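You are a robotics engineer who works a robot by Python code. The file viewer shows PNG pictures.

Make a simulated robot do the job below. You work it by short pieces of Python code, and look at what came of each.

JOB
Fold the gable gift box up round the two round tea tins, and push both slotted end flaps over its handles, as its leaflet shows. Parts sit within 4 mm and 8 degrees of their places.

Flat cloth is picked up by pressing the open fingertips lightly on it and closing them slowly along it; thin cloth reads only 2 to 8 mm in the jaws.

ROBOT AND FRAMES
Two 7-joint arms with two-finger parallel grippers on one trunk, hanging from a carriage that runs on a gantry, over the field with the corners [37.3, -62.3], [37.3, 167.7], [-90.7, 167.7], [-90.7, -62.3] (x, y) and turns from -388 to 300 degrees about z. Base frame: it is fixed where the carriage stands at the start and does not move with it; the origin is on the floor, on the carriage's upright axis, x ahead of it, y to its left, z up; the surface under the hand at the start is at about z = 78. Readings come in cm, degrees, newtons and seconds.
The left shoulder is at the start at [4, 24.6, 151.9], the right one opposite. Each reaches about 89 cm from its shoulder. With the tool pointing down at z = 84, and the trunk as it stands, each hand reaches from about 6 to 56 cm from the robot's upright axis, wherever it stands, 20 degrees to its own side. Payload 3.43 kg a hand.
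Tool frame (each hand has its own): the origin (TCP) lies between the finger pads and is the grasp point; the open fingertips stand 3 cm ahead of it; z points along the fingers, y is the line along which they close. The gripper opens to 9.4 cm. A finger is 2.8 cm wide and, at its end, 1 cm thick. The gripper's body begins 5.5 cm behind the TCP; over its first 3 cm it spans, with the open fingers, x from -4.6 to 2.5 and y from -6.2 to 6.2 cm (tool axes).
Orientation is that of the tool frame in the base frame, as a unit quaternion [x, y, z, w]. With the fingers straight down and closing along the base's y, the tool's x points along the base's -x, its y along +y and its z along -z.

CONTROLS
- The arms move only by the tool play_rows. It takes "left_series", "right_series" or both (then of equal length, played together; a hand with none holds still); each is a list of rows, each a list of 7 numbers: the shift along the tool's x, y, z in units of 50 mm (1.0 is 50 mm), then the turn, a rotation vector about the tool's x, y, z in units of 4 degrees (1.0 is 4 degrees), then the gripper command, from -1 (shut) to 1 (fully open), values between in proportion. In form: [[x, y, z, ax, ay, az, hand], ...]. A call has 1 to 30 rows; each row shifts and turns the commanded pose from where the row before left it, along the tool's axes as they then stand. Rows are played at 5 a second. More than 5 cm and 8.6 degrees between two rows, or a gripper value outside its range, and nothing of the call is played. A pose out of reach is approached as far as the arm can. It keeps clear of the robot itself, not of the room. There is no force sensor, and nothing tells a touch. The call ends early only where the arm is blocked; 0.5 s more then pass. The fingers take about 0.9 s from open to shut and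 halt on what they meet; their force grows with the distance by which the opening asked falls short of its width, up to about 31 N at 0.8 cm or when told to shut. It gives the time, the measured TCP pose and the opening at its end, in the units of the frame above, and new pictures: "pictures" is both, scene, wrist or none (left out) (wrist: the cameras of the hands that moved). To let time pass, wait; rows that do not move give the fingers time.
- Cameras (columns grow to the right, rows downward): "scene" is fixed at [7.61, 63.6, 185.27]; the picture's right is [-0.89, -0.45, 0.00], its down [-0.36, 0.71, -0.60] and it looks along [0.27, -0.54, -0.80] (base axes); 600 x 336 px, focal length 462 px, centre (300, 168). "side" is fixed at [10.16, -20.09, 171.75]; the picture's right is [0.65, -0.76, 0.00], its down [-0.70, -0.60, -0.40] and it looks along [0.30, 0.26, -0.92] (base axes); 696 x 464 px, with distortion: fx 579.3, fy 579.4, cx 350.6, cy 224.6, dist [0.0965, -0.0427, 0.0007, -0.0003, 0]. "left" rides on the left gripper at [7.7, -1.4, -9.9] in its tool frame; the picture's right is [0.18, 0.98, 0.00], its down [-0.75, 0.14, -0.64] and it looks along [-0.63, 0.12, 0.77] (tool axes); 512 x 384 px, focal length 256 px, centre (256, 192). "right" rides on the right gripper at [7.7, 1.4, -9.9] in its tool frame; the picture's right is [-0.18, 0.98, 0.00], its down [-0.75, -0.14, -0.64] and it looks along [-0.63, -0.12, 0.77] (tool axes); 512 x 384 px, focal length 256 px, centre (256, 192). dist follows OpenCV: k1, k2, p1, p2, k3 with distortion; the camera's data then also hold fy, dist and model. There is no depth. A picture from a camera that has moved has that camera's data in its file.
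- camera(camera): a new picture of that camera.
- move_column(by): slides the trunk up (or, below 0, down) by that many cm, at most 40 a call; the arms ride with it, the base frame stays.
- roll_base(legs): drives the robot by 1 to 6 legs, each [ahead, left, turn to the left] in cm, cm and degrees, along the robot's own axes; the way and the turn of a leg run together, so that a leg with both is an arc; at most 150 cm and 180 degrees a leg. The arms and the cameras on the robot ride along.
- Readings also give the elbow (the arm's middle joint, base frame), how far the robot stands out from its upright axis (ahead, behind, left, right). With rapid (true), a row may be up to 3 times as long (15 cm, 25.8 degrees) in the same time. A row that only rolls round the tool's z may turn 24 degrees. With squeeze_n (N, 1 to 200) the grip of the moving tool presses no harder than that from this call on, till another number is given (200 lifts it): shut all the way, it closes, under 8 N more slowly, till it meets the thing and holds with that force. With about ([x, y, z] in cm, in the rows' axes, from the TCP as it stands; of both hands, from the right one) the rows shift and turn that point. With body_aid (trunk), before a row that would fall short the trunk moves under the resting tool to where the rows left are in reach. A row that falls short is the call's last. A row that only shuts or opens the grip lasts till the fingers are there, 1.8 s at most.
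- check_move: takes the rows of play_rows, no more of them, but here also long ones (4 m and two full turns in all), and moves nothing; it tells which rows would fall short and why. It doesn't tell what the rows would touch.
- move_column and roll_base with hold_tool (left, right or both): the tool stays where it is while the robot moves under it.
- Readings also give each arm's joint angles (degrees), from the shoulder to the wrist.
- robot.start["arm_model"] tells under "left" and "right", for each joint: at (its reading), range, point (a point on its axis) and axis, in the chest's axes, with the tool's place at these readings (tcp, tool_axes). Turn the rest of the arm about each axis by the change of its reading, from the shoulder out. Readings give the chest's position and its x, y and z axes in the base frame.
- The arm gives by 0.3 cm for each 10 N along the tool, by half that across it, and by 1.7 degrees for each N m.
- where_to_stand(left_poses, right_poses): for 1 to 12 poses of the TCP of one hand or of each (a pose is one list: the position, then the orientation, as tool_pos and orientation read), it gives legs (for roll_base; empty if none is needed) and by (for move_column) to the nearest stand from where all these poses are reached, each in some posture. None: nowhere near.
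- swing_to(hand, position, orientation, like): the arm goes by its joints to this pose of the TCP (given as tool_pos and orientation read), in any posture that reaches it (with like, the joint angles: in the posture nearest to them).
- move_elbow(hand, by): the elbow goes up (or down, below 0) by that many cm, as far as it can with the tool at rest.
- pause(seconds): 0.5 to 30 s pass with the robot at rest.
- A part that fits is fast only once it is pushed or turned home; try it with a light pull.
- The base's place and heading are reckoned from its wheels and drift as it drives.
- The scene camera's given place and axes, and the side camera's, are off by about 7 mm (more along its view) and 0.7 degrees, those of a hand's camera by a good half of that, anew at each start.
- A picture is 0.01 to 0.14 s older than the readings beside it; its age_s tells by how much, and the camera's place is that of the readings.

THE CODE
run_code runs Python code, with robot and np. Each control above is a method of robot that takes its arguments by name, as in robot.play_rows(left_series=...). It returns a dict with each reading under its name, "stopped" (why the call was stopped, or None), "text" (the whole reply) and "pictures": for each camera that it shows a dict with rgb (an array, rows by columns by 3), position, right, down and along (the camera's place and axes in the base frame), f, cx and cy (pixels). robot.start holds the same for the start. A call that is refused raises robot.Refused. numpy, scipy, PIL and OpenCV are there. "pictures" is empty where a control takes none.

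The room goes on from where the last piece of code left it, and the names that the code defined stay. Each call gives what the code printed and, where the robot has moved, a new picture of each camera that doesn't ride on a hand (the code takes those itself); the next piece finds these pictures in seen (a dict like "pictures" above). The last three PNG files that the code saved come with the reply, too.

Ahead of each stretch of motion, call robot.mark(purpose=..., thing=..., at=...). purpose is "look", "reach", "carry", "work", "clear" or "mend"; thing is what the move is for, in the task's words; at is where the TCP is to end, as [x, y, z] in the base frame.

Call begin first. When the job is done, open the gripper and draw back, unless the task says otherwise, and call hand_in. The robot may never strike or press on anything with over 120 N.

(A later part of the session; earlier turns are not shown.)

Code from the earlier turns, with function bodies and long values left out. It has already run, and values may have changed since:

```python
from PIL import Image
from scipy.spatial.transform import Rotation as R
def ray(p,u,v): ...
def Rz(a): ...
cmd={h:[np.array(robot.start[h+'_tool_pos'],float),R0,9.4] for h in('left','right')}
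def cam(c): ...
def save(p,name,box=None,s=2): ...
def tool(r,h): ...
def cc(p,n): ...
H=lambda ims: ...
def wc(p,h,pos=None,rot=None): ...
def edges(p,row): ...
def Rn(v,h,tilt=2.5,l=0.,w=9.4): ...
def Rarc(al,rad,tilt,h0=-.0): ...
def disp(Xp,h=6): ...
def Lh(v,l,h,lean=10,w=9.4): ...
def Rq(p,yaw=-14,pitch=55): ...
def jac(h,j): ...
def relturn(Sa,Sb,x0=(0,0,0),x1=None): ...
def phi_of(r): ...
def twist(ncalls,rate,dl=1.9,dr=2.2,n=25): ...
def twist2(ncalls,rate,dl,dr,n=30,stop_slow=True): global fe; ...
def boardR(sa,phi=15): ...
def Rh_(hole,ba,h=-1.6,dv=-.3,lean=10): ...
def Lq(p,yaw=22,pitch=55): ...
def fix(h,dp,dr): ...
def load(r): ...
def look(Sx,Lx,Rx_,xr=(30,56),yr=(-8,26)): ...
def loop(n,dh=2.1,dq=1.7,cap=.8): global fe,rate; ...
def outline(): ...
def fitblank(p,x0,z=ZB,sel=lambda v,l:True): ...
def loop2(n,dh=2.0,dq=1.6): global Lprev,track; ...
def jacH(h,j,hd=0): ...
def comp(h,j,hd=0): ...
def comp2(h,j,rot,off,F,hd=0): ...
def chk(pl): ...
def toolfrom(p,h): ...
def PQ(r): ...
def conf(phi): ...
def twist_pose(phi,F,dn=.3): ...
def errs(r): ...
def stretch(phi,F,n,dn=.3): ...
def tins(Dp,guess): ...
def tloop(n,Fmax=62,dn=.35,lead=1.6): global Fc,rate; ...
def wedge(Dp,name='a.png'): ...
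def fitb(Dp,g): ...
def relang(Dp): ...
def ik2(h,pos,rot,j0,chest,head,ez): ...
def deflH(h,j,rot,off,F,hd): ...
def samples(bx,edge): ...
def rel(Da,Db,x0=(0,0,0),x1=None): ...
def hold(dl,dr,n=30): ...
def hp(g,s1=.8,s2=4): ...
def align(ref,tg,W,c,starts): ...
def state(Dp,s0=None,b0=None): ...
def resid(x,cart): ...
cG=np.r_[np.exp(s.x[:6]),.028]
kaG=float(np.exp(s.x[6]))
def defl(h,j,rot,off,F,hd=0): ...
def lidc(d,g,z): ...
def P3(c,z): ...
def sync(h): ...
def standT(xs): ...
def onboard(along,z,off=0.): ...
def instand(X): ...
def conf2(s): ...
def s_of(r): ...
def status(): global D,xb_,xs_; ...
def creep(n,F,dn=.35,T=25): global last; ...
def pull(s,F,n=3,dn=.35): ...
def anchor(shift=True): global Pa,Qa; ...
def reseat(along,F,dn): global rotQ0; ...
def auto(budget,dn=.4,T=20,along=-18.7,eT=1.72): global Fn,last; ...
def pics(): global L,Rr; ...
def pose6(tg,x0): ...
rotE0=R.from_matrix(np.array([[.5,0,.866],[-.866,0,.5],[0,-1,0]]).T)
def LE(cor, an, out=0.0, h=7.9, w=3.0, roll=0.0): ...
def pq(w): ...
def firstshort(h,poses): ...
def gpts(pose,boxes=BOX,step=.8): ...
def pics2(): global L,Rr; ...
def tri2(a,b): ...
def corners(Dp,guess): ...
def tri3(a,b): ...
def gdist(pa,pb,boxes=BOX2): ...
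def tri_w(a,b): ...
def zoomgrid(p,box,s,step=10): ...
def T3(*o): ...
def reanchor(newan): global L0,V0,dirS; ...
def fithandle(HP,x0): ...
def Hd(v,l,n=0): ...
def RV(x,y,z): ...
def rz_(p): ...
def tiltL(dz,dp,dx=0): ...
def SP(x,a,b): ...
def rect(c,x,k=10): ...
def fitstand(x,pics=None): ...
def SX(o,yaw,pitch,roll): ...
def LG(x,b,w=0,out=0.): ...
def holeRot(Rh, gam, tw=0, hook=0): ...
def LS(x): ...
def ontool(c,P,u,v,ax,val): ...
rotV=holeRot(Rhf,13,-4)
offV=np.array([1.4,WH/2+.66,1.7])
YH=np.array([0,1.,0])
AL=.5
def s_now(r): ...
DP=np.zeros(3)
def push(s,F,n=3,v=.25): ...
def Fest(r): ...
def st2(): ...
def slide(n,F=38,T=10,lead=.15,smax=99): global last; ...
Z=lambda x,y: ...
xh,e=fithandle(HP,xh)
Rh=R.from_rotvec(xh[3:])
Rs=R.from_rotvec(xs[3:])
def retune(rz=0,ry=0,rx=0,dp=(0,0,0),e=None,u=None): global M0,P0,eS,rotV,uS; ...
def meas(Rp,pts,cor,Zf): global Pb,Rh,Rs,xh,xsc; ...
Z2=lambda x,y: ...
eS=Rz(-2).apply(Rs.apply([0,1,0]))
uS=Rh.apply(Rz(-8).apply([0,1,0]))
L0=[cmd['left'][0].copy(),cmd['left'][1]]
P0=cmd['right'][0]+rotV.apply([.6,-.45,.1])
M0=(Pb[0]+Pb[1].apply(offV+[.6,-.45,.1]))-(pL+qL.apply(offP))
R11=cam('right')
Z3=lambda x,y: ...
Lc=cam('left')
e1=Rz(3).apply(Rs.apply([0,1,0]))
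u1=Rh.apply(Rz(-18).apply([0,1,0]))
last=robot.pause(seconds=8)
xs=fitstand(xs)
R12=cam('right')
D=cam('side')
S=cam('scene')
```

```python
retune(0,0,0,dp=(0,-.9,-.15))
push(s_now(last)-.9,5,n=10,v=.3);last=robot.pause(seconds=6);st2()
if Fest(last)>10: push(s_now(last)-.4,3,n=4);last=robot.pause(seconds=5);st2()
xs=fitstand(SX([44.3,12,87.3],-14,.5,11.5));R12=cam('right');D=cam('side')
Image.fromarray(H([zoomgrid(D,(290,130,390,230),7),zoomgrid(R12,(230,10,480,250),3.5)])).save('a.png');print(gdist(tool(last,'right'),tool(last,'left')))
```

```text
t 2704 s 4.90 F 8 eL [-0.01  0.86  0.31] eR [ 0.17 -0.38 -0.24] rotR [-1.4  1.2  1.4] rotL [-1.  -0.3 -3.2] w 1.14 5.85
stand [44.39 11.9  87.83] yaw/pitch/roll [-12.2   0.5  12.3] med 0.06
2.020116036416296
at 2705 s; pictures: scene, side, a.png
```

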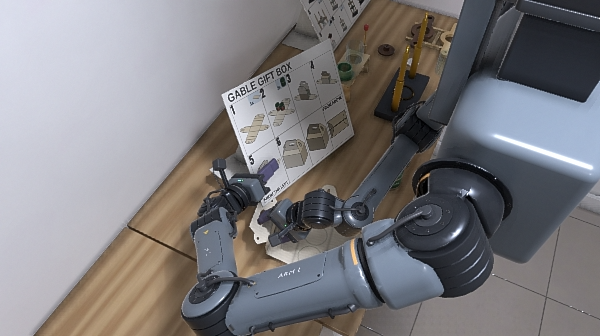

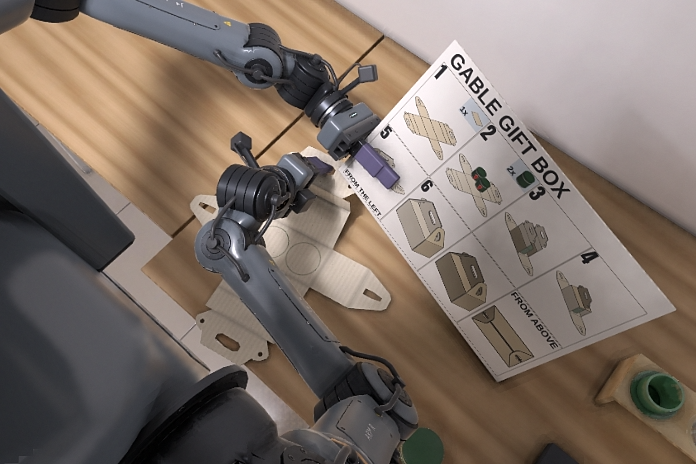

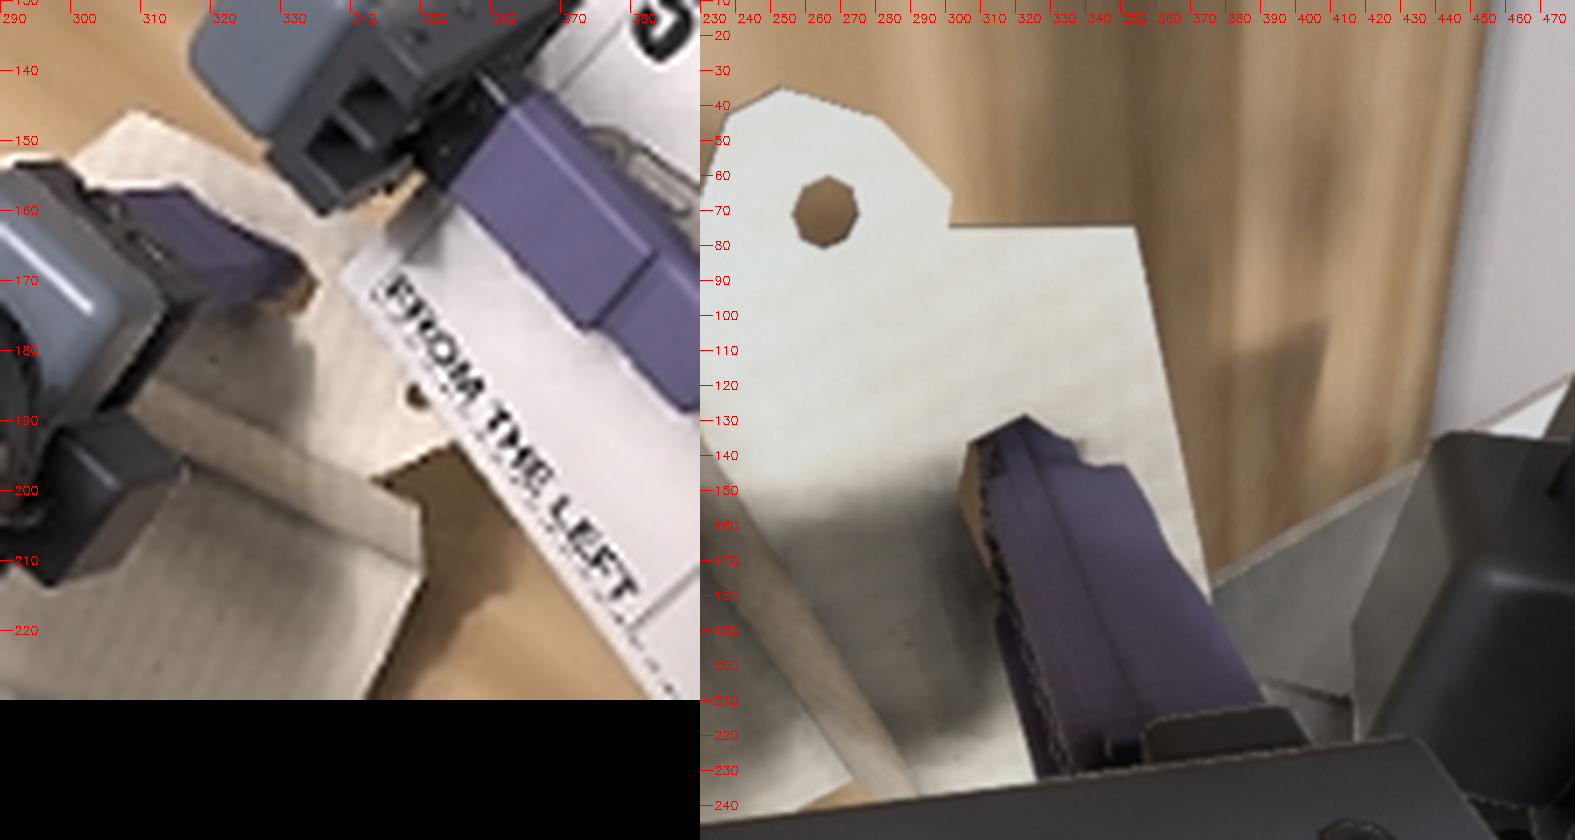

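```python
Pb=tool(last,'right');r_=wc(R12,'right',*Pb);d_=cc(D,'side');Z3=lambda x,y:(230+(x-700)/3.5,10+y/3.5);Zd=lambda x,y:(290+x/7,130+y/7)
HP={'BL':[(r_,*Z3(1137,227)),(d_,*Zd(135,110))],'notchL':[(r_,*Z3(948,228))],'smallL':[(r_,*Z3(825,212))],'holeL_near':[(r_,*Z3(970,442))],'holeL_far':[(r_,*Z3(1026,413))],'holeL_c':[(r_,*Z3(957,500))],'baseR':[(d_,*Zd(372,479))],'smallR':[(d_,*Zd(419,396))]}
xh,e=fithandle(HP,xh);Rh=R.from_rotvec(xh[3:]);print(xh,e)
print({k:Pb[1].inv().apply(Hd(*v)-Pb[0]).round(2).tolist() for k,v in {'nL':(17.75,2.17),'fL':(18.55,2.17),'cL':(17.35,1.5),'cR':(17.35,-1.5),'tL':(18.92,1.5),'tR':(18.92,-1.5)}.items()})
Rs=R.from_rotvec(xs[3:]);print((Rs.inv()*Rh).as_matrix().round(2),(Pb[1].inv()*Rh).as_matrix().round(2))
for q in[(20.35,-3.85),(18.4,-4.82),(18.5,-5.15),(18.1,-6.15),(17.3,-6.95),(16.65,-6.95),(18.55,-2.17),(17.2,-5.6)]: print(q,Rs.inv().apply(Hd(*q)-xs[:3]).round(2))
for px in[(339,270),(450,443)]:
    o,d=ray(d_,*Zd(*px));n=Rh.apply([0,0,1]);X=o+d*((xh[:3]-o)@n)/(d@n);print('edge on card',Rh.inv().apply(X-xh[:3])+[18.13,0,0])
pL,qL=tool(last,'left');print('left in stand',Rs.inv().apply(pL-xs[:3]).round(2),(Rs.inv()*qL*rotE0.inv()).as_rotvec(degrees=True).round(1));print(cmd['left'][0]-L0[0])
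```

```text
[43.4992 14.4057 86.9285  0.004  -0.5723  0.1801] 1.7
{'nL': [1.73, 2.62, 0.74], 'fL': [1.93, 3.39, 0.81], 'cL': [0.98, 2.41, 0.71], 'cR': [-1.92, 3.17, 0.75], 'tL': [1.38, 3.92, 0.85], 'tR': [-1.53, 4.68, 0.89]}
[[ 0.77 -0.37 -0.52]
 [ 0.45  0.89  0.01]
 [ 0.46 -0.25  0.85]] [[ 0.25  0.97  0.01]
 [ 0.96 -0.25  0.09]
 [ 0.09 -0.01 -1.  ]]
(20.35, -3.85) [ 1.75 -0.43  0.6 ]
(18.4, -4.82) [ 0.61 -2.17 -0.06]
(18.5, -5.15) [ 0.81 -2.42  0.06]
(18.1, -6.15) [ 0.88 -3.5   0.12]
(17.3, -6.95) [ 0.57 -4.57 -0.05]
(16.65, -6.95) [ 0.07 -4.86 -0.35]
(18.55, -2.17) [-0.26  0.27 -0.64]
(17.2, -5.6) [-0.01 -3.41 -0.43]
edge on card [18.9119 -2.5099  0.    ]
edge on card [16.4214 -6.7661  0.    ]
left in stand [ 4.38 -5.2   6.4 ] [-1.4  0.9  6.4]
[-0.0314 -2.8672  0.0204]
at 2705 s; pictures: none, as the robot has not moved
```

```python
e1=Rs.apply([0,1,0]);u1=Rh.apply(Rz(-8).apply([0,1,0]));print(e1,u1)
retune(-10,0,0,dp=(0,-.2,-.35),e=e1,u=u1)
push(s_now(last)+.2,12,n=10);st2()
def slide2(n,F=34,T=8,lead=.15,wT=1.3):
    global last,DP
    for i in range(n):
        out=float(np.clip(.5*(last['left_gripper_width']-wT),-.05,.25));DP=DP-out*Rh.apply(Rz(-26).apply([1,0,0]))
        r=push(s_now(last)+lead,F,n=2)
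        if r['stopped']: return
        last=robot.pause(seconds=T);st2()
        if last['stopped'] or Fest(last)<8 or last['left_gripper_width']>2.0: print('end');return
    print(DP)
slide2(8);xs=fitstand(xs);R13=cam('right');D=cam('side')
Image.fromarray(H([zoomgrid(D,(290,130,390,230),7),zoomgrid(R13,(230,10,480,250),3.5)])).save('a.png');print(gdist(tool(last,'right'),tool(last,'left')))
```

```text
[0.2084 0.9547 0.2123] [-0.0541  0.9981  0.0292]
t 2710 s 4.93 F 10 eL [-0.13  0.93  0.04] eR [-0.17 -0.4  -0.24] rotR [-0.3  0.9  1.2] rotL [-0.8 -0.3 -2.6] w 1.01 5.93
t 2719 s 5.31 F 28 eL [0.18 1.31 0.09] eR [ 0.15 -1.05 -0.36] rotR [-1.9 -0.   2.7] rotL [-1.1 -0.9 -2.7] w 1.17 5.90
t 2728 s 5.51 F 27 eL [0.18 1.5  0.1 ] eR [ 0.18 -1.   -0.43] rotR [-2.1 -0.   2.6] rotL [-1.2 -0.8 -3.1] w 1.24 5.89
t 2737 s 5.62 F 31 eL [0.09 1.43 0.15] eR [ 0.1  -1.13 -0.53] rotR [-2.2  0.3  2.5] rotL [-1.2 -0.8 -3.1] w 1.34 5.85
t 2746 s 5.62 F 32 eL [0.13 1.44 0.25] eR [ 0.13 -1.2  -0.57] rotR [-2.1  0.7  2.6] rotL [-0.8 -0.9 -3.5] w 1.33 5.80
t 2754 s 5.64 F 32 eL [0.05 1.48 0.23] eR [ 0.03 -1.18 -0.58] rotR [-2.3  0.8  2.6] rotL [-1.2 -0.8 -3.3] w 1.26 5.78
t 2763 s 5.77 F 31 eL [0.08 1.38 0.34] eR [ 0.21 -1.15 -0.47] rotR [-2.   0.7  2.5] rotL [-1.3 -0.9 -3.3] w 1.31 5.78
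t 2772 s 5.73 F 33 eL [0.06 1.45 0.34] eR [ 0.12 -1.21 -0.65] rotR [-1.9  0.8  2.4] rotL [-1.1 -0.8 -3.4] w 1.31 5.82
t 2780 s 5.79 F 32 eL [0.2  1.43 0.31] eR [ 0.09 -1.17 -0.63] rotR [-2.2  0.9  2.6] rotL [-0.9 -1.  -3.3] w 1.38 5.80
[ 0.0857 -0.0294  0.053 ]
stand [44.81 11.84 87.9 ] yaw/pitch/roll [-14.6   0.5  12.4] med 0.06
2.543675797168429
at 2781 s; pictures: scene, side, a.png
```

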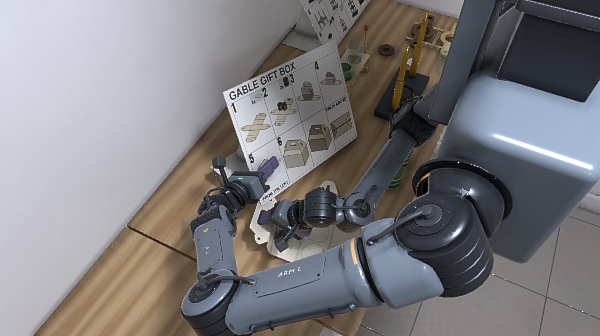

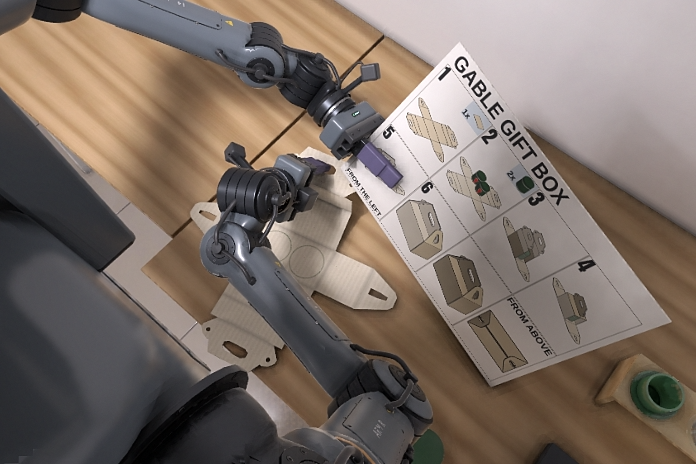

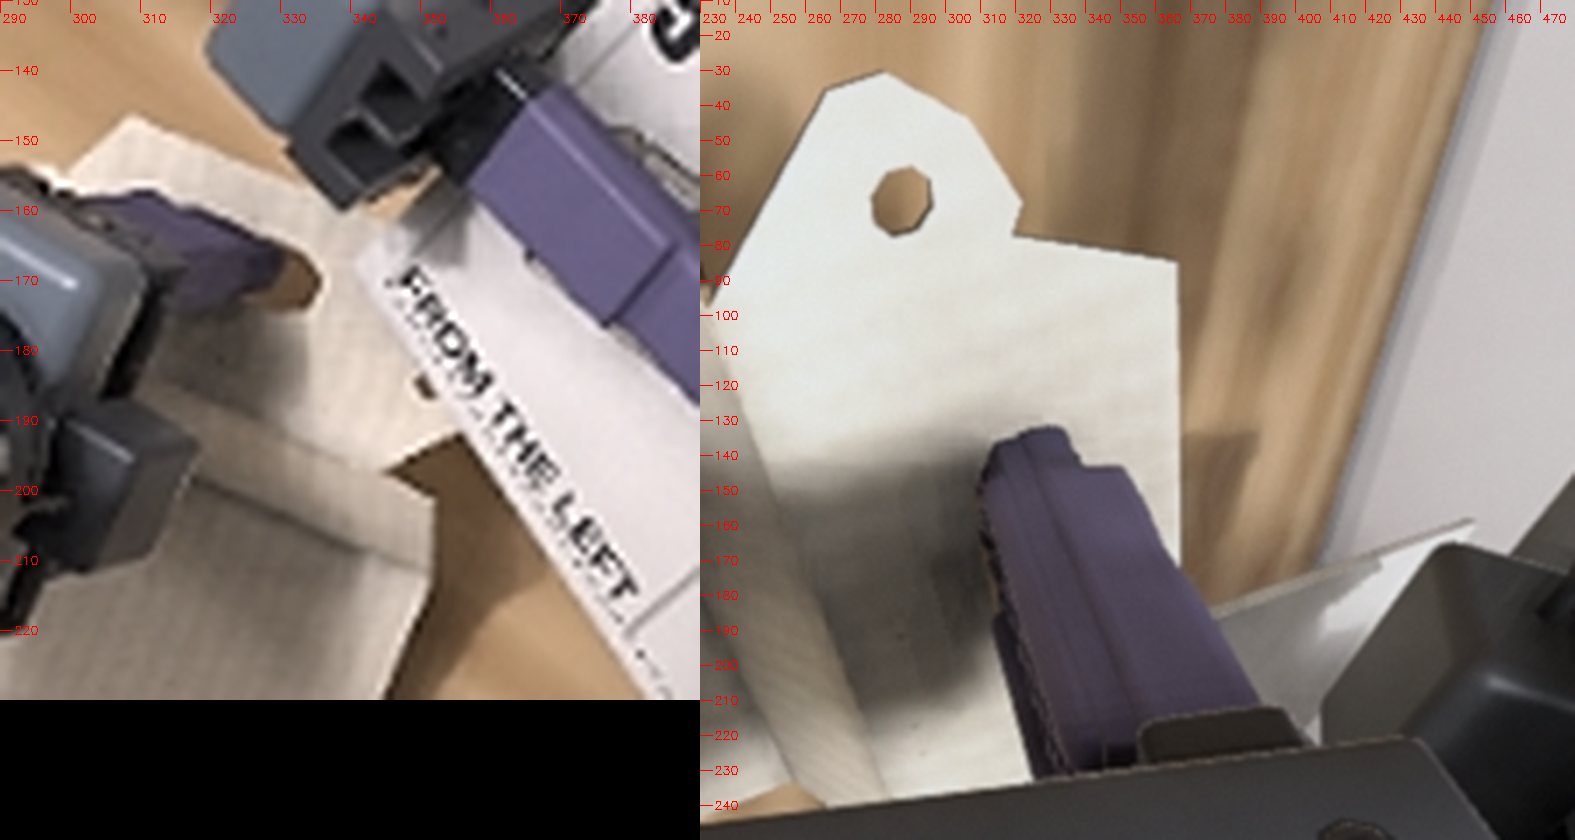

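```python
def meas2(Rp,D,rp,dp):
    global xh,Rh,Rs,Pb
    Pb=tool(last,'right');r_=wc(Rp,'right',*Pb);d_=cc(D,'side');HP={}
    for k,v in rp.items(): HP.setdefault(k,[]).append((r_,*Z3(*v)))
    for k,v in dp.items(): HP.setdefault(k,[]).append((d_,*Zd(*v)))
    xh,e=fithandle(HP,xh);Rh=R.from_rotvec(xh[3:]);Rs=R.from_rotvec(xs[3:]);M=(Rs.inv()*Rh).as_matrix()
    print(xh[:3].round(2),e,'twist %.1f pitch %.1f'%(np.degrees(np.arctan2(M[1,0],M[1,1])),np.degrees(np.arctan2(-M[0,2],M[2,2]))),'hole end in tool',Pb[1].inv().apply(Hd(18.15,2.17)-Pb[0]).round(2),(Pb[1].inv()*Rh).as_matrix().round(2).tolist())
    print([Rs.inv().apply(Hd(*q)-xs[:3]).round(2).tolist() for q in[(20.35,-3.85),(18.4,-4.82),(18.1,-6.15),(17.3,-6.95)]])
meas2(R13,D,{'BL':(1177,263),'notchL':(1013,235),'smallL':(902,202)},{'BL':(131,115),'baseR':(383,470),'smallR':(429,386)})
def turn(da,Pv):
    global rotV,P0,uS,M0
    s=s_now(last);Q=R.from_rotvec(np.radians(da)*Rh.apply([0,0,1]));base=DP+s*eS-AL*s*YH
    c=P0+base+rotV.apply(offV);c2=Pv+Q.apply(c-Pv);rotV=Q*rotV;P0=c2-base-rotV.apply(offV);uS=Q.apply(uS);M0=M0+(c2-c)
Pv=Hd(18.9,-3.6);print(Pv)
pr,qr=tool(last,'right')
for da in(-8,-16):
    Q=R.from_rotvec(np.radians(da)*Rh.apply([0,0,1]));print(gdist([Pv+Q.apply(pr-Pv),Q*qr],tool(last,'left')))
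s1=s_now(last)-.35
push(s1,12,n=5);st2()
for k in range(4):
    turn(-3.5,Pv);push(s1,10,n=5);last=robot.pause(seconds=5);st2()
    if last['left_gripper_width']>1.7: break
xs=fitstand(xs);R13=cam('right');D=cam('side')
Image.fromarray(H([zoomgrid(D,(290,130,390,230),7),zoomgrid(R13,(230,10,480,250),3.5)])).save('a.png');print(gdist(tool(last,'right'),tool(last,'left')))
```

```text
[43.49 14.33 86.8 ] 1.5 twist 31.7 pitch 29.7 hole end in tool [1.43 3.4  1.21] [[0.11, 0.99, -0.0], [0.99, -0.11, 0.12], [0.12, -0.02, -0.99]]
[[1.49, -0.32, 0.42], [0.48, -2.17, -0.14], [0.86, -3.46, 0.09], [0.63, -4.56, -0.03]]
[44.9009 10.995  87.4625]
2.2897160549646314
1.7706473039465613
t 2786 s 5.35 F 13 eL [-0.05  0.7   0.42] eR [-0.25 -0.54 -0.39] rotR [-0.9  1.   1.8] rotL [-1.2 -0.7 -3.5] w 1.28 5.80
t 2792 s 4.88 F 14 eL [0.21 0.94 0.42] eR [-0.09 -0.56 -0.26] rotR [-1.   0.5  1.1] rotL [-1.3 -0.5 -3.2] w 1.20 5.91
t 2799 s 4.79 F 18 eL [-0.05  0.89  0.11] eR [-0.03 -0.72 -0.31] rotR [-1.1  0.3  1.7] rotL [-0.9 -0.5 -3.3] w 1.18 5.92
t 2805 s 5.00 F 13 eL [-0.13  0.87  0.16] eR [ 0.18 -0.58 -0.18] rotR [-1.4  0.5  1.7] rotL [-1.  -0.5 -3.1] w 1.19 5.94
t 2812 s 4.53 F 19 eL [-0.16  1.13 -0.05] eR [ 0.11 -0.76 -0.39] rotR [-0.9  0.4  1.2] rotL [-0.8 -0.5 -2.8] w 1.16 6.04
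stand [44.97 11.81 88.77] yaw/pitch/roll [-12.8   0.6  13.6] med 0.07
0.9894581834862066
at 2812 s; pictures: scene, side, a.png
```

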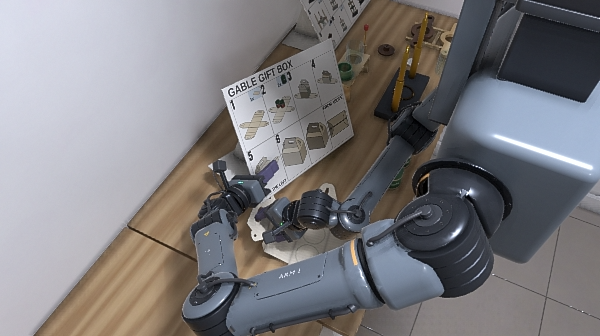

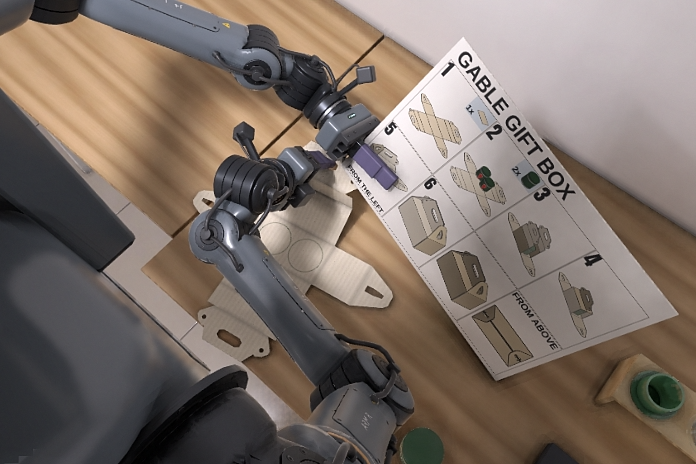

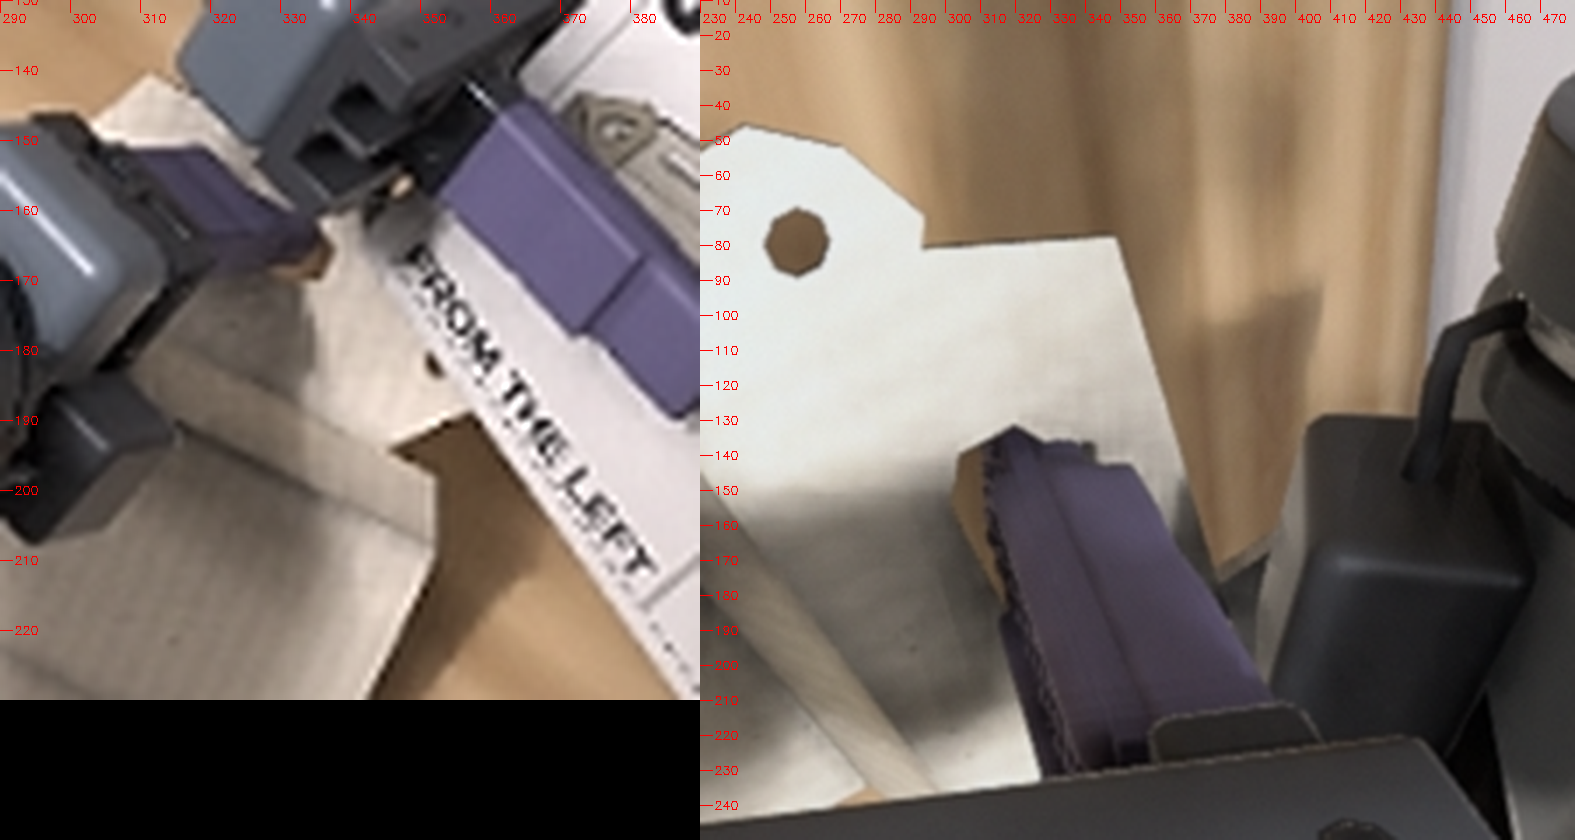

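```python
meas2(R13,D,{'BL':(1117,237),'notchL':(922,248),'smallL':(797,242),'holeL_near':(960,456),'holeL_far':(1015,425),'holeL_c':(951,503)},{'BL':(150,73),'baseR':(390,450),'smallR':(439,364)})
pL,qL=tool(last,'left');print('left in stand',Rs.inv().apply(pL-xs[:3]).round(2),(Rs.inv()*qL*rotE0.inv()).as_rotvec(degrees=True).round(1))
print('tool',Pb[0],'nominal',P0+DP+s_now(last)*(eS-AL*YH))
```

```text
[44.04 14.31 87.69] 0.5 twist 27.7 pitch 36.0 hole end in tool [1.74 2.87 0.72] [[0.32, 0.95, -0.04], [0.95, -0.32, 0.02], [0.01, -0.04, -1.0]]
[[1.6, -0.46, 0.6], [0.58, -2.23, -0.17], [0.87, -3.54, 0.03], [0.61, -4.62, -0.18]]
left in stand [ 3.64 -5.25  5.23] [-2.5  1.   7.5]
tool [40.83 15.19 86.2 ] nominal [40.548  15.2304 86.3135]
at 2812 s; pictures: none, as the robot has not moved
```

```python
e1=Rs.apply([0,1,0]);u1=Rh.apply(Rz(-7).apply([0,1,0]))
retune(-14,0,0,dp=(0.1,-.8,-.2),e=e1,u=u1)
s1=s_now(last)+.15
push(s1,12,n=12);last=robot.pause(seconds=2);st2();Ra=cam('right')
def pitch(da,fr=.7):
    global rotV,P0,uS,M0
    s=s_now(last);Rs=R.from_rotvec(xs[3:]);ax=-Rs.apply([0,1,0]);Q=R.from_rotvec(np.radians(da)*ax);base=DP+s*eS-AL*s*YH;Pv=xs[:3]+Rs.apply([0.2,0,-.25])
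    c=P0+base+rotV.apply(offV);c2=Pv+Q.apply(c-Pv);rotV=R.from_rotvec(np.radians(da*fr)*ax)*rotV;P0=c2-base-rotV.apply(offV);uS=Q.apply(uS);M0=M0+(c2-c)
xs=fitstand(xs);s1=s_now(last)
for k in range(3):
    pitch(7);push(s1,12,n=7);last=robot.pause(seconds=4);st2()
    if last['left_gripper_width']>1.7: break
xs=fitstand(xs);R13=cam('right');D=cam('side')
Image.fromarray(H([zoomgrid(D,(290,130,390,230),7),zoomgrid(R13,(230,10,480,250),3.5)])).save('a.png');print(gdist(tool(last,'right'),tool(last,'left')))
```

```text
t 2820 s 4.83 F 12 eL [-0.26  0.88 -0.08] eR [ 0.07 -0.46 -0.2 ] rotR [-1.   0.5  1.4] rotL [-0.5 -0.4 -2.5] w 1.04 5.94
stand [44.66 11.82 88.56] yaw/pitch/roll [-10.5   0.6  13.3] med 0.06
t 2826 s 4.79 F 14 eL [-0.08  0.91  0.05] eR [-0.14 -0.58 -0.21] rotR [-0.5  0.6  1.6] rotL [-0.6 -0.3 -2.9] w 1.04 5.87
t 2832 s 4.93 F 10 eL [ 0.01  0.94 -0.05] eR [-0.16 -0.4  -0.17] rotR [-0.7  1.   1.3] rotL [-0.4 -0.3 -2.7] w 1.11 5.76
t 2838 s 4.91 F 6 eL [ 0.16  1.08 -0.11] eR [-0.28 -0.23 -0.13] rotR [-0.9  1.1  1.1] rotL [-0.4 -0.6 -3.1] w 1.27 5.80
stand [45.34 12.11 87.7 ] yaw/pitch/roll [-11.8  -4.   12.2] med 0.07
3.3357231660129494
at 2838 s; pictures: scene, side, a.png
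```

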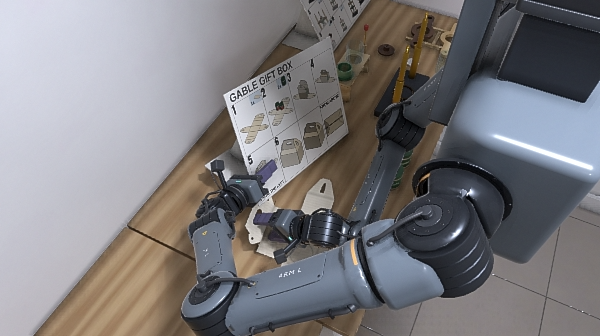

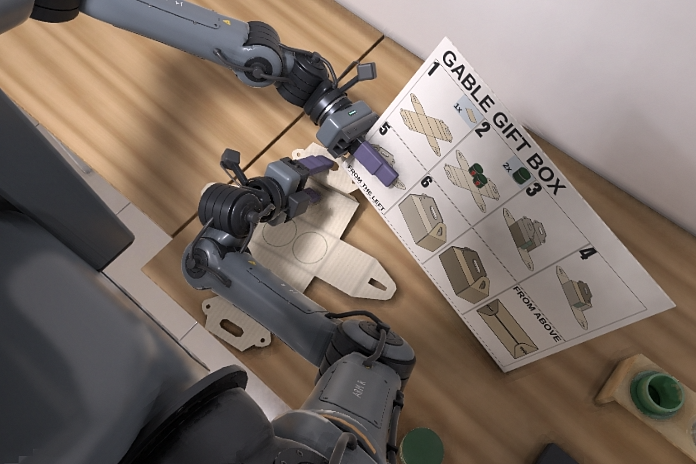

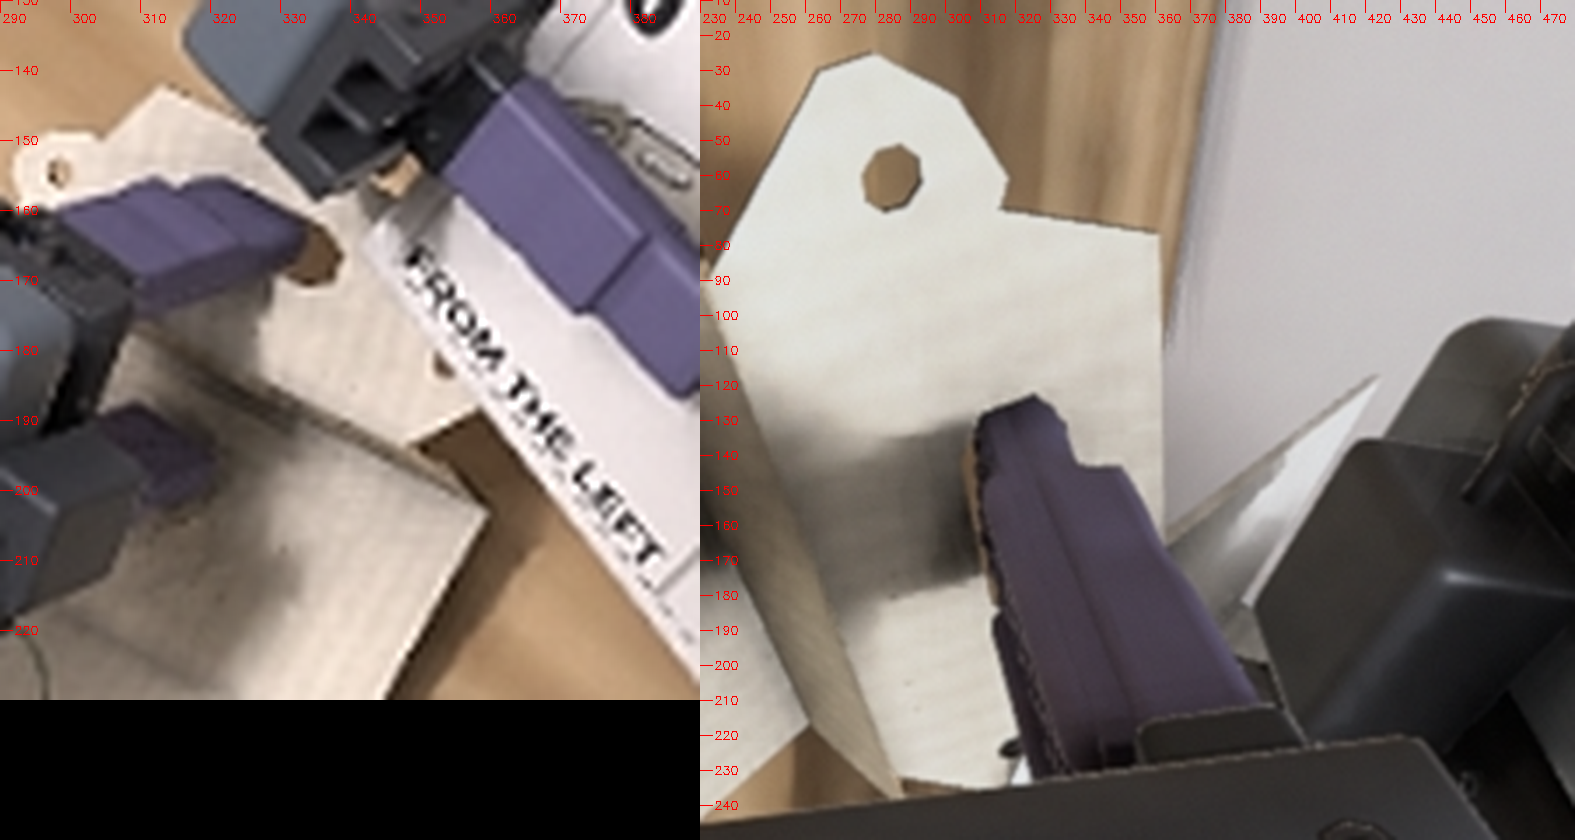

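```python
meas2(R13,D,{'BL':(1160,235),'notchL':(998,209),'smallL':(892,178),'holeL_near':(984,412),'holeL_far':(1034,394),'baseR':(899,778),'smallR':(1014,748)},{'BL':(162,86),'smallL':(60,172),'notchL':(102,141),'baseR':(408,445),'smallR':(447,365)})
pL,qL=tool(last,'left');print('left in stand',Rs.inv().apply(pL-xs[:3]).round(2),(Rs.inv()*qL*rotE0.inv()).as_rotvec(degrees=True).round(1))
print('near tip',Pb[0]+Pb[1].apply([0,-4.1,3]),last['right_joint angles'],last['right_elbow'])
```

```text
[44.69 14.59 86.36] 1.6 twist 27.0 pitch 38.4 hole end in tool [1.64 3.35 1.85] [[0.13, 0.99, -0.08], [0.98, -0.12, 0.14], [0.12, -0.09, -0.99]]
[[1.69, -0.44, 0.6], [0.67, -2.19, -0.21], [0.94, -3.51, -0.01], [0.67, -4.59, -0.22]]
left in stand [ 3.98 -5.37  5.95] [-0.4  5.1  5.3]
near tip [40.6889 14.5481 79.7185] [29.6, -3.4, -102.7, 75.1, 79.4, -69.2, 111.8] [20.13, -13.93, 103.46]
at 2838 s; pictures: none, as the robot has not moved
```

```python
xs=SX([44.66,11.82,88.56],-10.5,.6,13.3)
s1=s_now(last);pitch(-21);push(s1,12,n=14);last=robot.pause(seconds=2);st2();xs=fitstand(xs)
Ra=cam('right');Da=cam('side');ta=last['time']
slide2(10,F=42,T=12,lead=.15,wT=1.45);xs=fitstand(xs);R13=cam('right');D=cam('side')
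Image.fromarray(H([zoomgrid(D,(290,130,390,230),7),zoomgrid(R13,(230,10,480,250),3.5)])).save('a.png');print(gdist(tool(last,'right'),tool(last,'left')))
```

```text
t 2847 s 4.98 F 14 eL [0.07 0.89 0.2 ] eR [-0.14 -0.53 -0.26] rotR [-0.4  0.7  0.8] rotL [-0.5 -0.5 -2.7] w 1.01 5.91
stand [44.55 11.98 88.16] yaw/pitch/roll [-10.3   0.5  12.7] med 0.05
t 2861 s 5.31 F 41 eL [ 0.17  1.75 -0.04] eR [ 0.3  -1.42 -0.61] rotR [-2.2  0.5  2.9] rotL [-1.2 -0.9 -3. ] w 1.26 5.84
t 2874 s 5.61 F 39 eL [0.15 1.8  0.16] eR [ 0.2  -1.34 -0.53] rotR [-2.4  0.6  2.9] rotL [-1.  -1.1 -2.9] w 1.62 5.83
t 2886 s 5.94 F 39 eL [0.09 1.79 0.23] eR [ 0.34 -1.31 -0.82] rotR [-2.4  0.9  2.9] rotL [-0.9 -1.3 -2.9] w 1.77 5.82
t 2899 s 6.24 F 39 eL [0.06 1.84 0.27] eR [ 0.14 -1.32 -0.75] rotR [-2.6  1.3  2.6] rotL [-0.8 -1.2 -3.1] w 1.82 5.78
t 2912 s 6.30 F 43 eL [0.15 1.95 0.36] eR [ 0.25 -1.47 -0.7 ] rotR [-2.5  1.2  2.2] rotL [-0.8 -1.3 -2.8] w 1.91 5.78
t 2924 s 6.49 F 41 eL [0.17 1.96 0.39] eR [ 0.27 -1.4  -0.67] rotR [-2.3  1.1  2.3] rotL [-0.7 -1.2 -3.2] w 1.97 5.80
t 2937 s 6.52 F 46 eL [0.32 2.03 0.22] eR [ 0.32 -1.56 -0.8 ] rotR [-2.5  1.3  2.1] rotL [-0.6 -1.3 -3.1] w 2.02 5.81
end
stand [46.76 11.55 85.85] yaw/pitch/roll [-12.   -1.4   8. ] med 1.98
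3.0062226640063834
at 2938 s; pictures: scene, side, a.png
```

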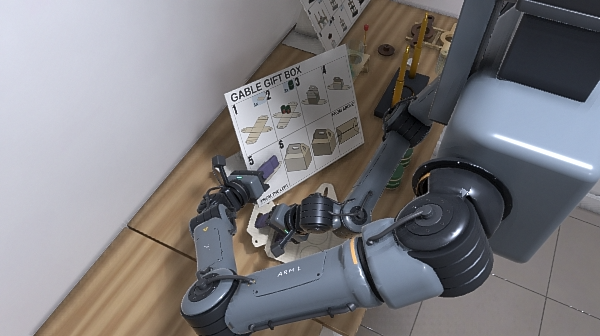

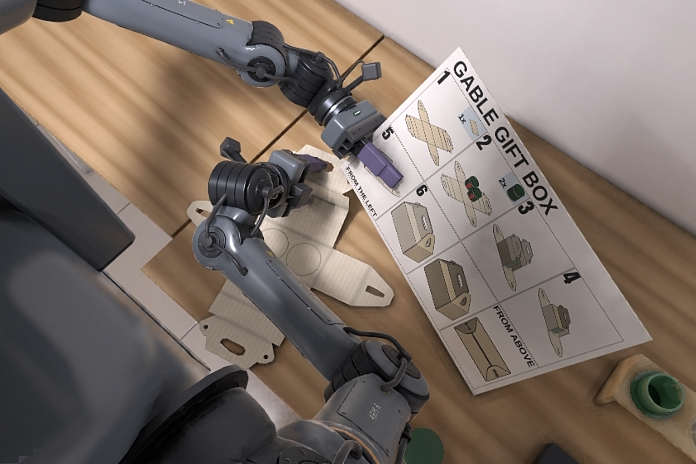

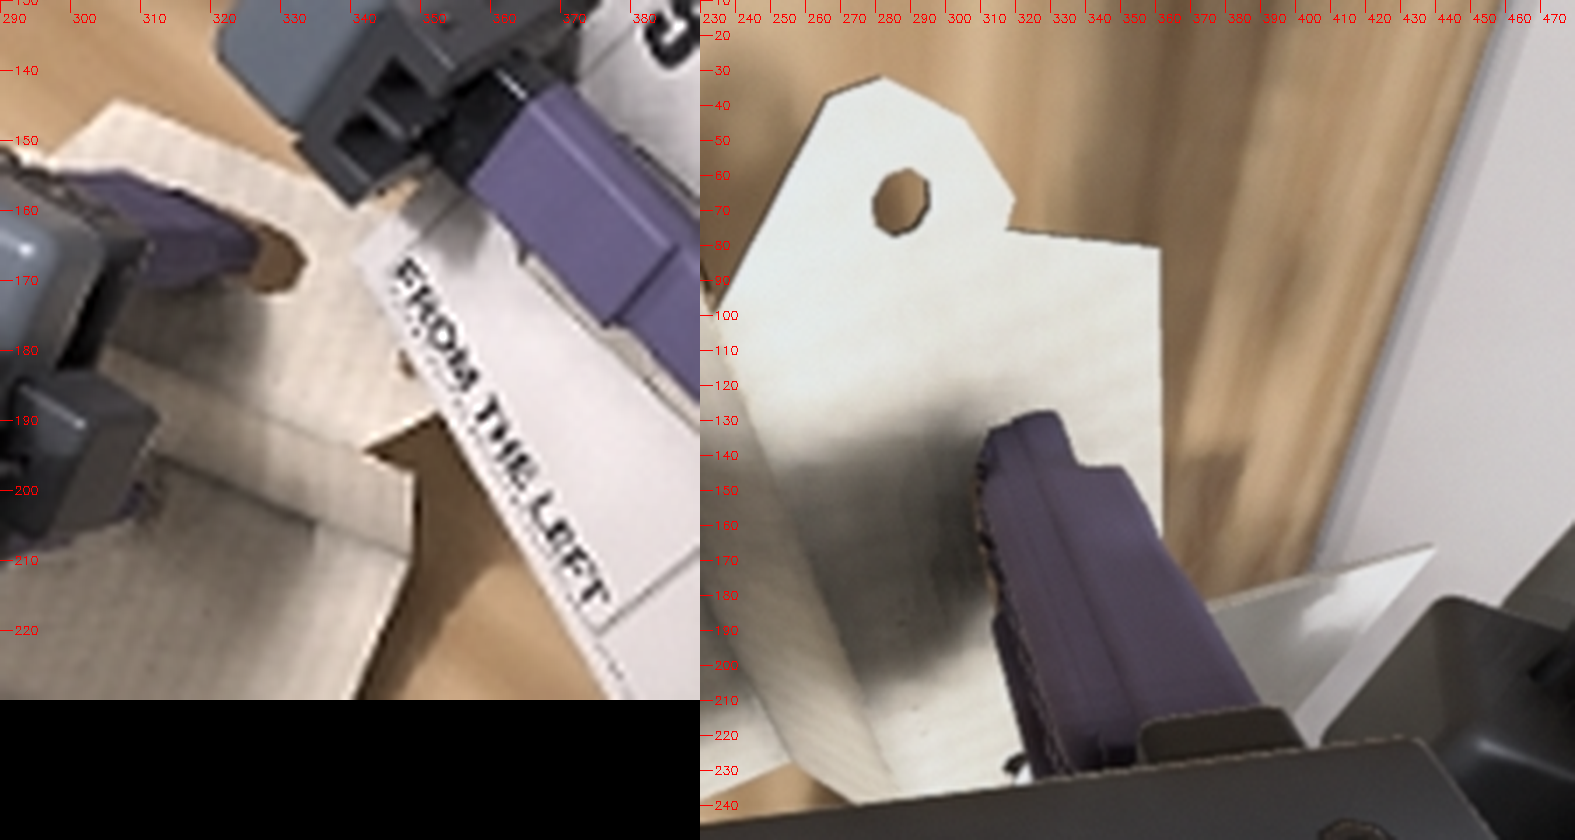

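```python
xs=fitstand(SX([44.8,11.6,87.4],-19,.5,11.7))
meas2(R13,D,{'BL':(1161,247),'notchL':(1005,229),'smallL':(902,202),'smallR':(1019,769)},{'BL':(113,98),'baseR':(361,452),'smallR':(411,364)})
pL,qL=tool(last,'left');print('left in stand',Rs.inv().apply(pL-xs[:3]).round(2),(Rs.inv()*qL*rotE0.inv()).as_rotvec(degrees=True).round(1))
Image.fromarray(H([zoomgrid(Da,(320,150,370,200),14),zoomgrid(D,(320,150,370,200),14)])).save('a.png')
S=cam('scene');Image.fromarray(zoomgrid(S,(240,180,290,230),14)).save('b.png')
```

```text
stand [45.25 12.25 87.18] yaw/pitch/roll [-19.2   0.5  11.4] med 0.06
[43.74 15.2  86.39] 1.3 twist 35.9 pitch 20.1 hole end in tool [1.55 3.34 1.37] [[0.13, 0.99, -0.08], [0.96, -0.11, 0.26], [0.25, -0.11, -0.96]]
[[1.41, 0.27, 0.15], [0.46, -1.66, -0.2], [0.97, -2.92, -0.01], [0.8, -4.03, -0.07]]
left in stand [ 5.02 -5.38  7.39] [ 0.   1.3 13.6]
at 2942 s; pictures: a.png, b.png
```

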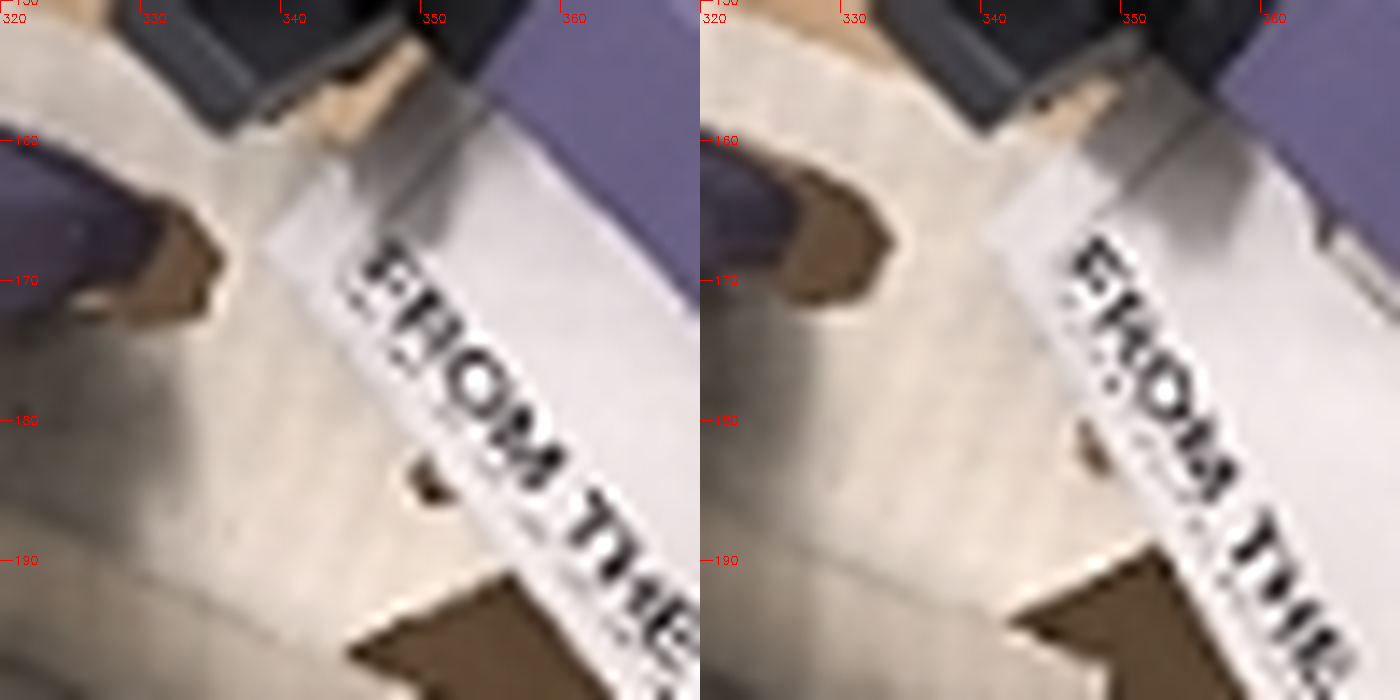

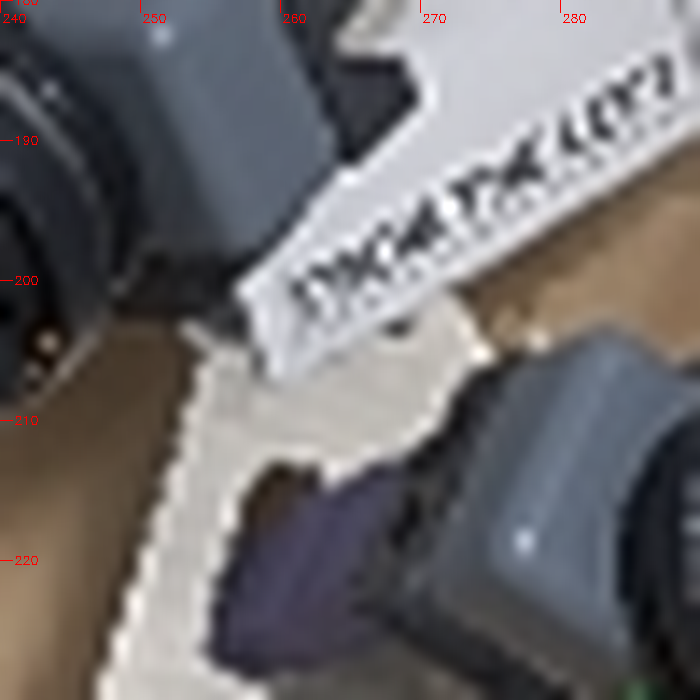

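```python
def wrench(h,r,off,e0=(-.05,.1,-.2),r0=(0,.3,.6)):
    J=jacH(h,r[h+'_joint angles'],0);p,q=tool(r,h);C=J@np.diag(cG*np.ones(7))@J.T;M=q.as_matrix();C[:3,:3]+=M@np.diag([.5,.5,1])@M.T*kaG/100
    e=np.r_[(p-cmd[h][0]-e0)/100,(q*cmd[h][1].inv()).as_rotvec()-np.radians(r0)]
    W=np.diag([1/.001]*3+[1/.007]*3);Lm=np.diag([1/200]*3+[1/3]*3)
    w=np.linalg.lstsq(np.vstack([W@C,Lm]),np.r_[W@e,np.zeros(6)],rcond=None)[0];o=q.apply(off)/100
    return w[:3],w[3:]-np.cross(o,w[:3])
Rs=R.from_rotvec(xs[3:])
for h,off,e0,r0 in(('right',offV,(-.05,.1,-.2),(.1,.5,.8)),('left',np.zeros(3),(-.1,.15,-.05),(-.3,.3,-.5))):
    F_,M_=wrench(h,last,off,e0,r0);print(h,F_.round(1),M_.round(2),'in stand',Rs.inv().apply(F_).round(1),Rs.inv().apply(M_).round(2))
print('card l in stand',Rs.inv().apply(Rh.apply([0,1,0])),'DP',DP,cG,kaG)
```

```text
right [  5.1 -61.1 -10.7] [-1.7   1.42  1.51] in stand [ 25.  -57.    0.7] [-2.09  1.06  1.3 ]
left [ 8.1 76.1 26.1] [ 2.09  0.41 -7.86] in stand [-17.6  78.2  10.7] [ 1.92 -0.49 -7.9 ]
card l in stand [-0.5504  0.8097 -0.2037] DP [-0.4816  0.1832 -0.4847] [0.0003 0.0001 0.0005 0.0005 0.0067 0.002  0.028 ] 0.01879427042808077
at 2942 s; pictures: none, as the robot has not moved
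```

```python
DP=DP*.3
push(s_now(last)-1.3,4,n=12,v=.3);last=robot.pause(seconds=3);st2()
if Fest(last)>10: push(s_now(last)-.4,3,n=4);last=robot.pause(seconds=3);st2()
xs=fitstand(SX([44.4,12,87.3],-11,.5,11.5));Rs=R.from_rotvec(xs[3:])
pL,qL=tool(last,'left');print('left in stand',Rs.inv().apply(pL-xs[:3]).round(2),(Rs.inv()*qL*rotE0.inv()).as_rotvec(degrees=True).round(1),cmd['left'][0],LG(xs,6.5)[0])
R13=cam('right');D=cam('side')
Image.fromarray(H([zoomgrid(D,(290,130,390,230),7),zoomgrid(R13,(230,10,480,250),3.5)])).save('a.png');print(gdist(tool(last,'right'),LG(xs,6.5)))
```

```text
t 2951 s 5.59 F 3 eL [0.09 0.58 0.79] eR [-0.29 -0.17 -0.43] rotR [-0.6  1.2  1. ] rotL [-1.8 -0.7 -4. ] w 1.20 5.76
stand [44.56 12.07 87.61] yaw/pitch/roll [-14.    0.5  12. ] med 0.06
left in stand [ 4.63 -5.24  7.12] [-1.9  0.6  7.6] [47.4162  3.9525 92.6563] [46.3384  4.9012 91.8489]
1.483250170627542
at 2951 s; pictures: scene, side, a.png
```

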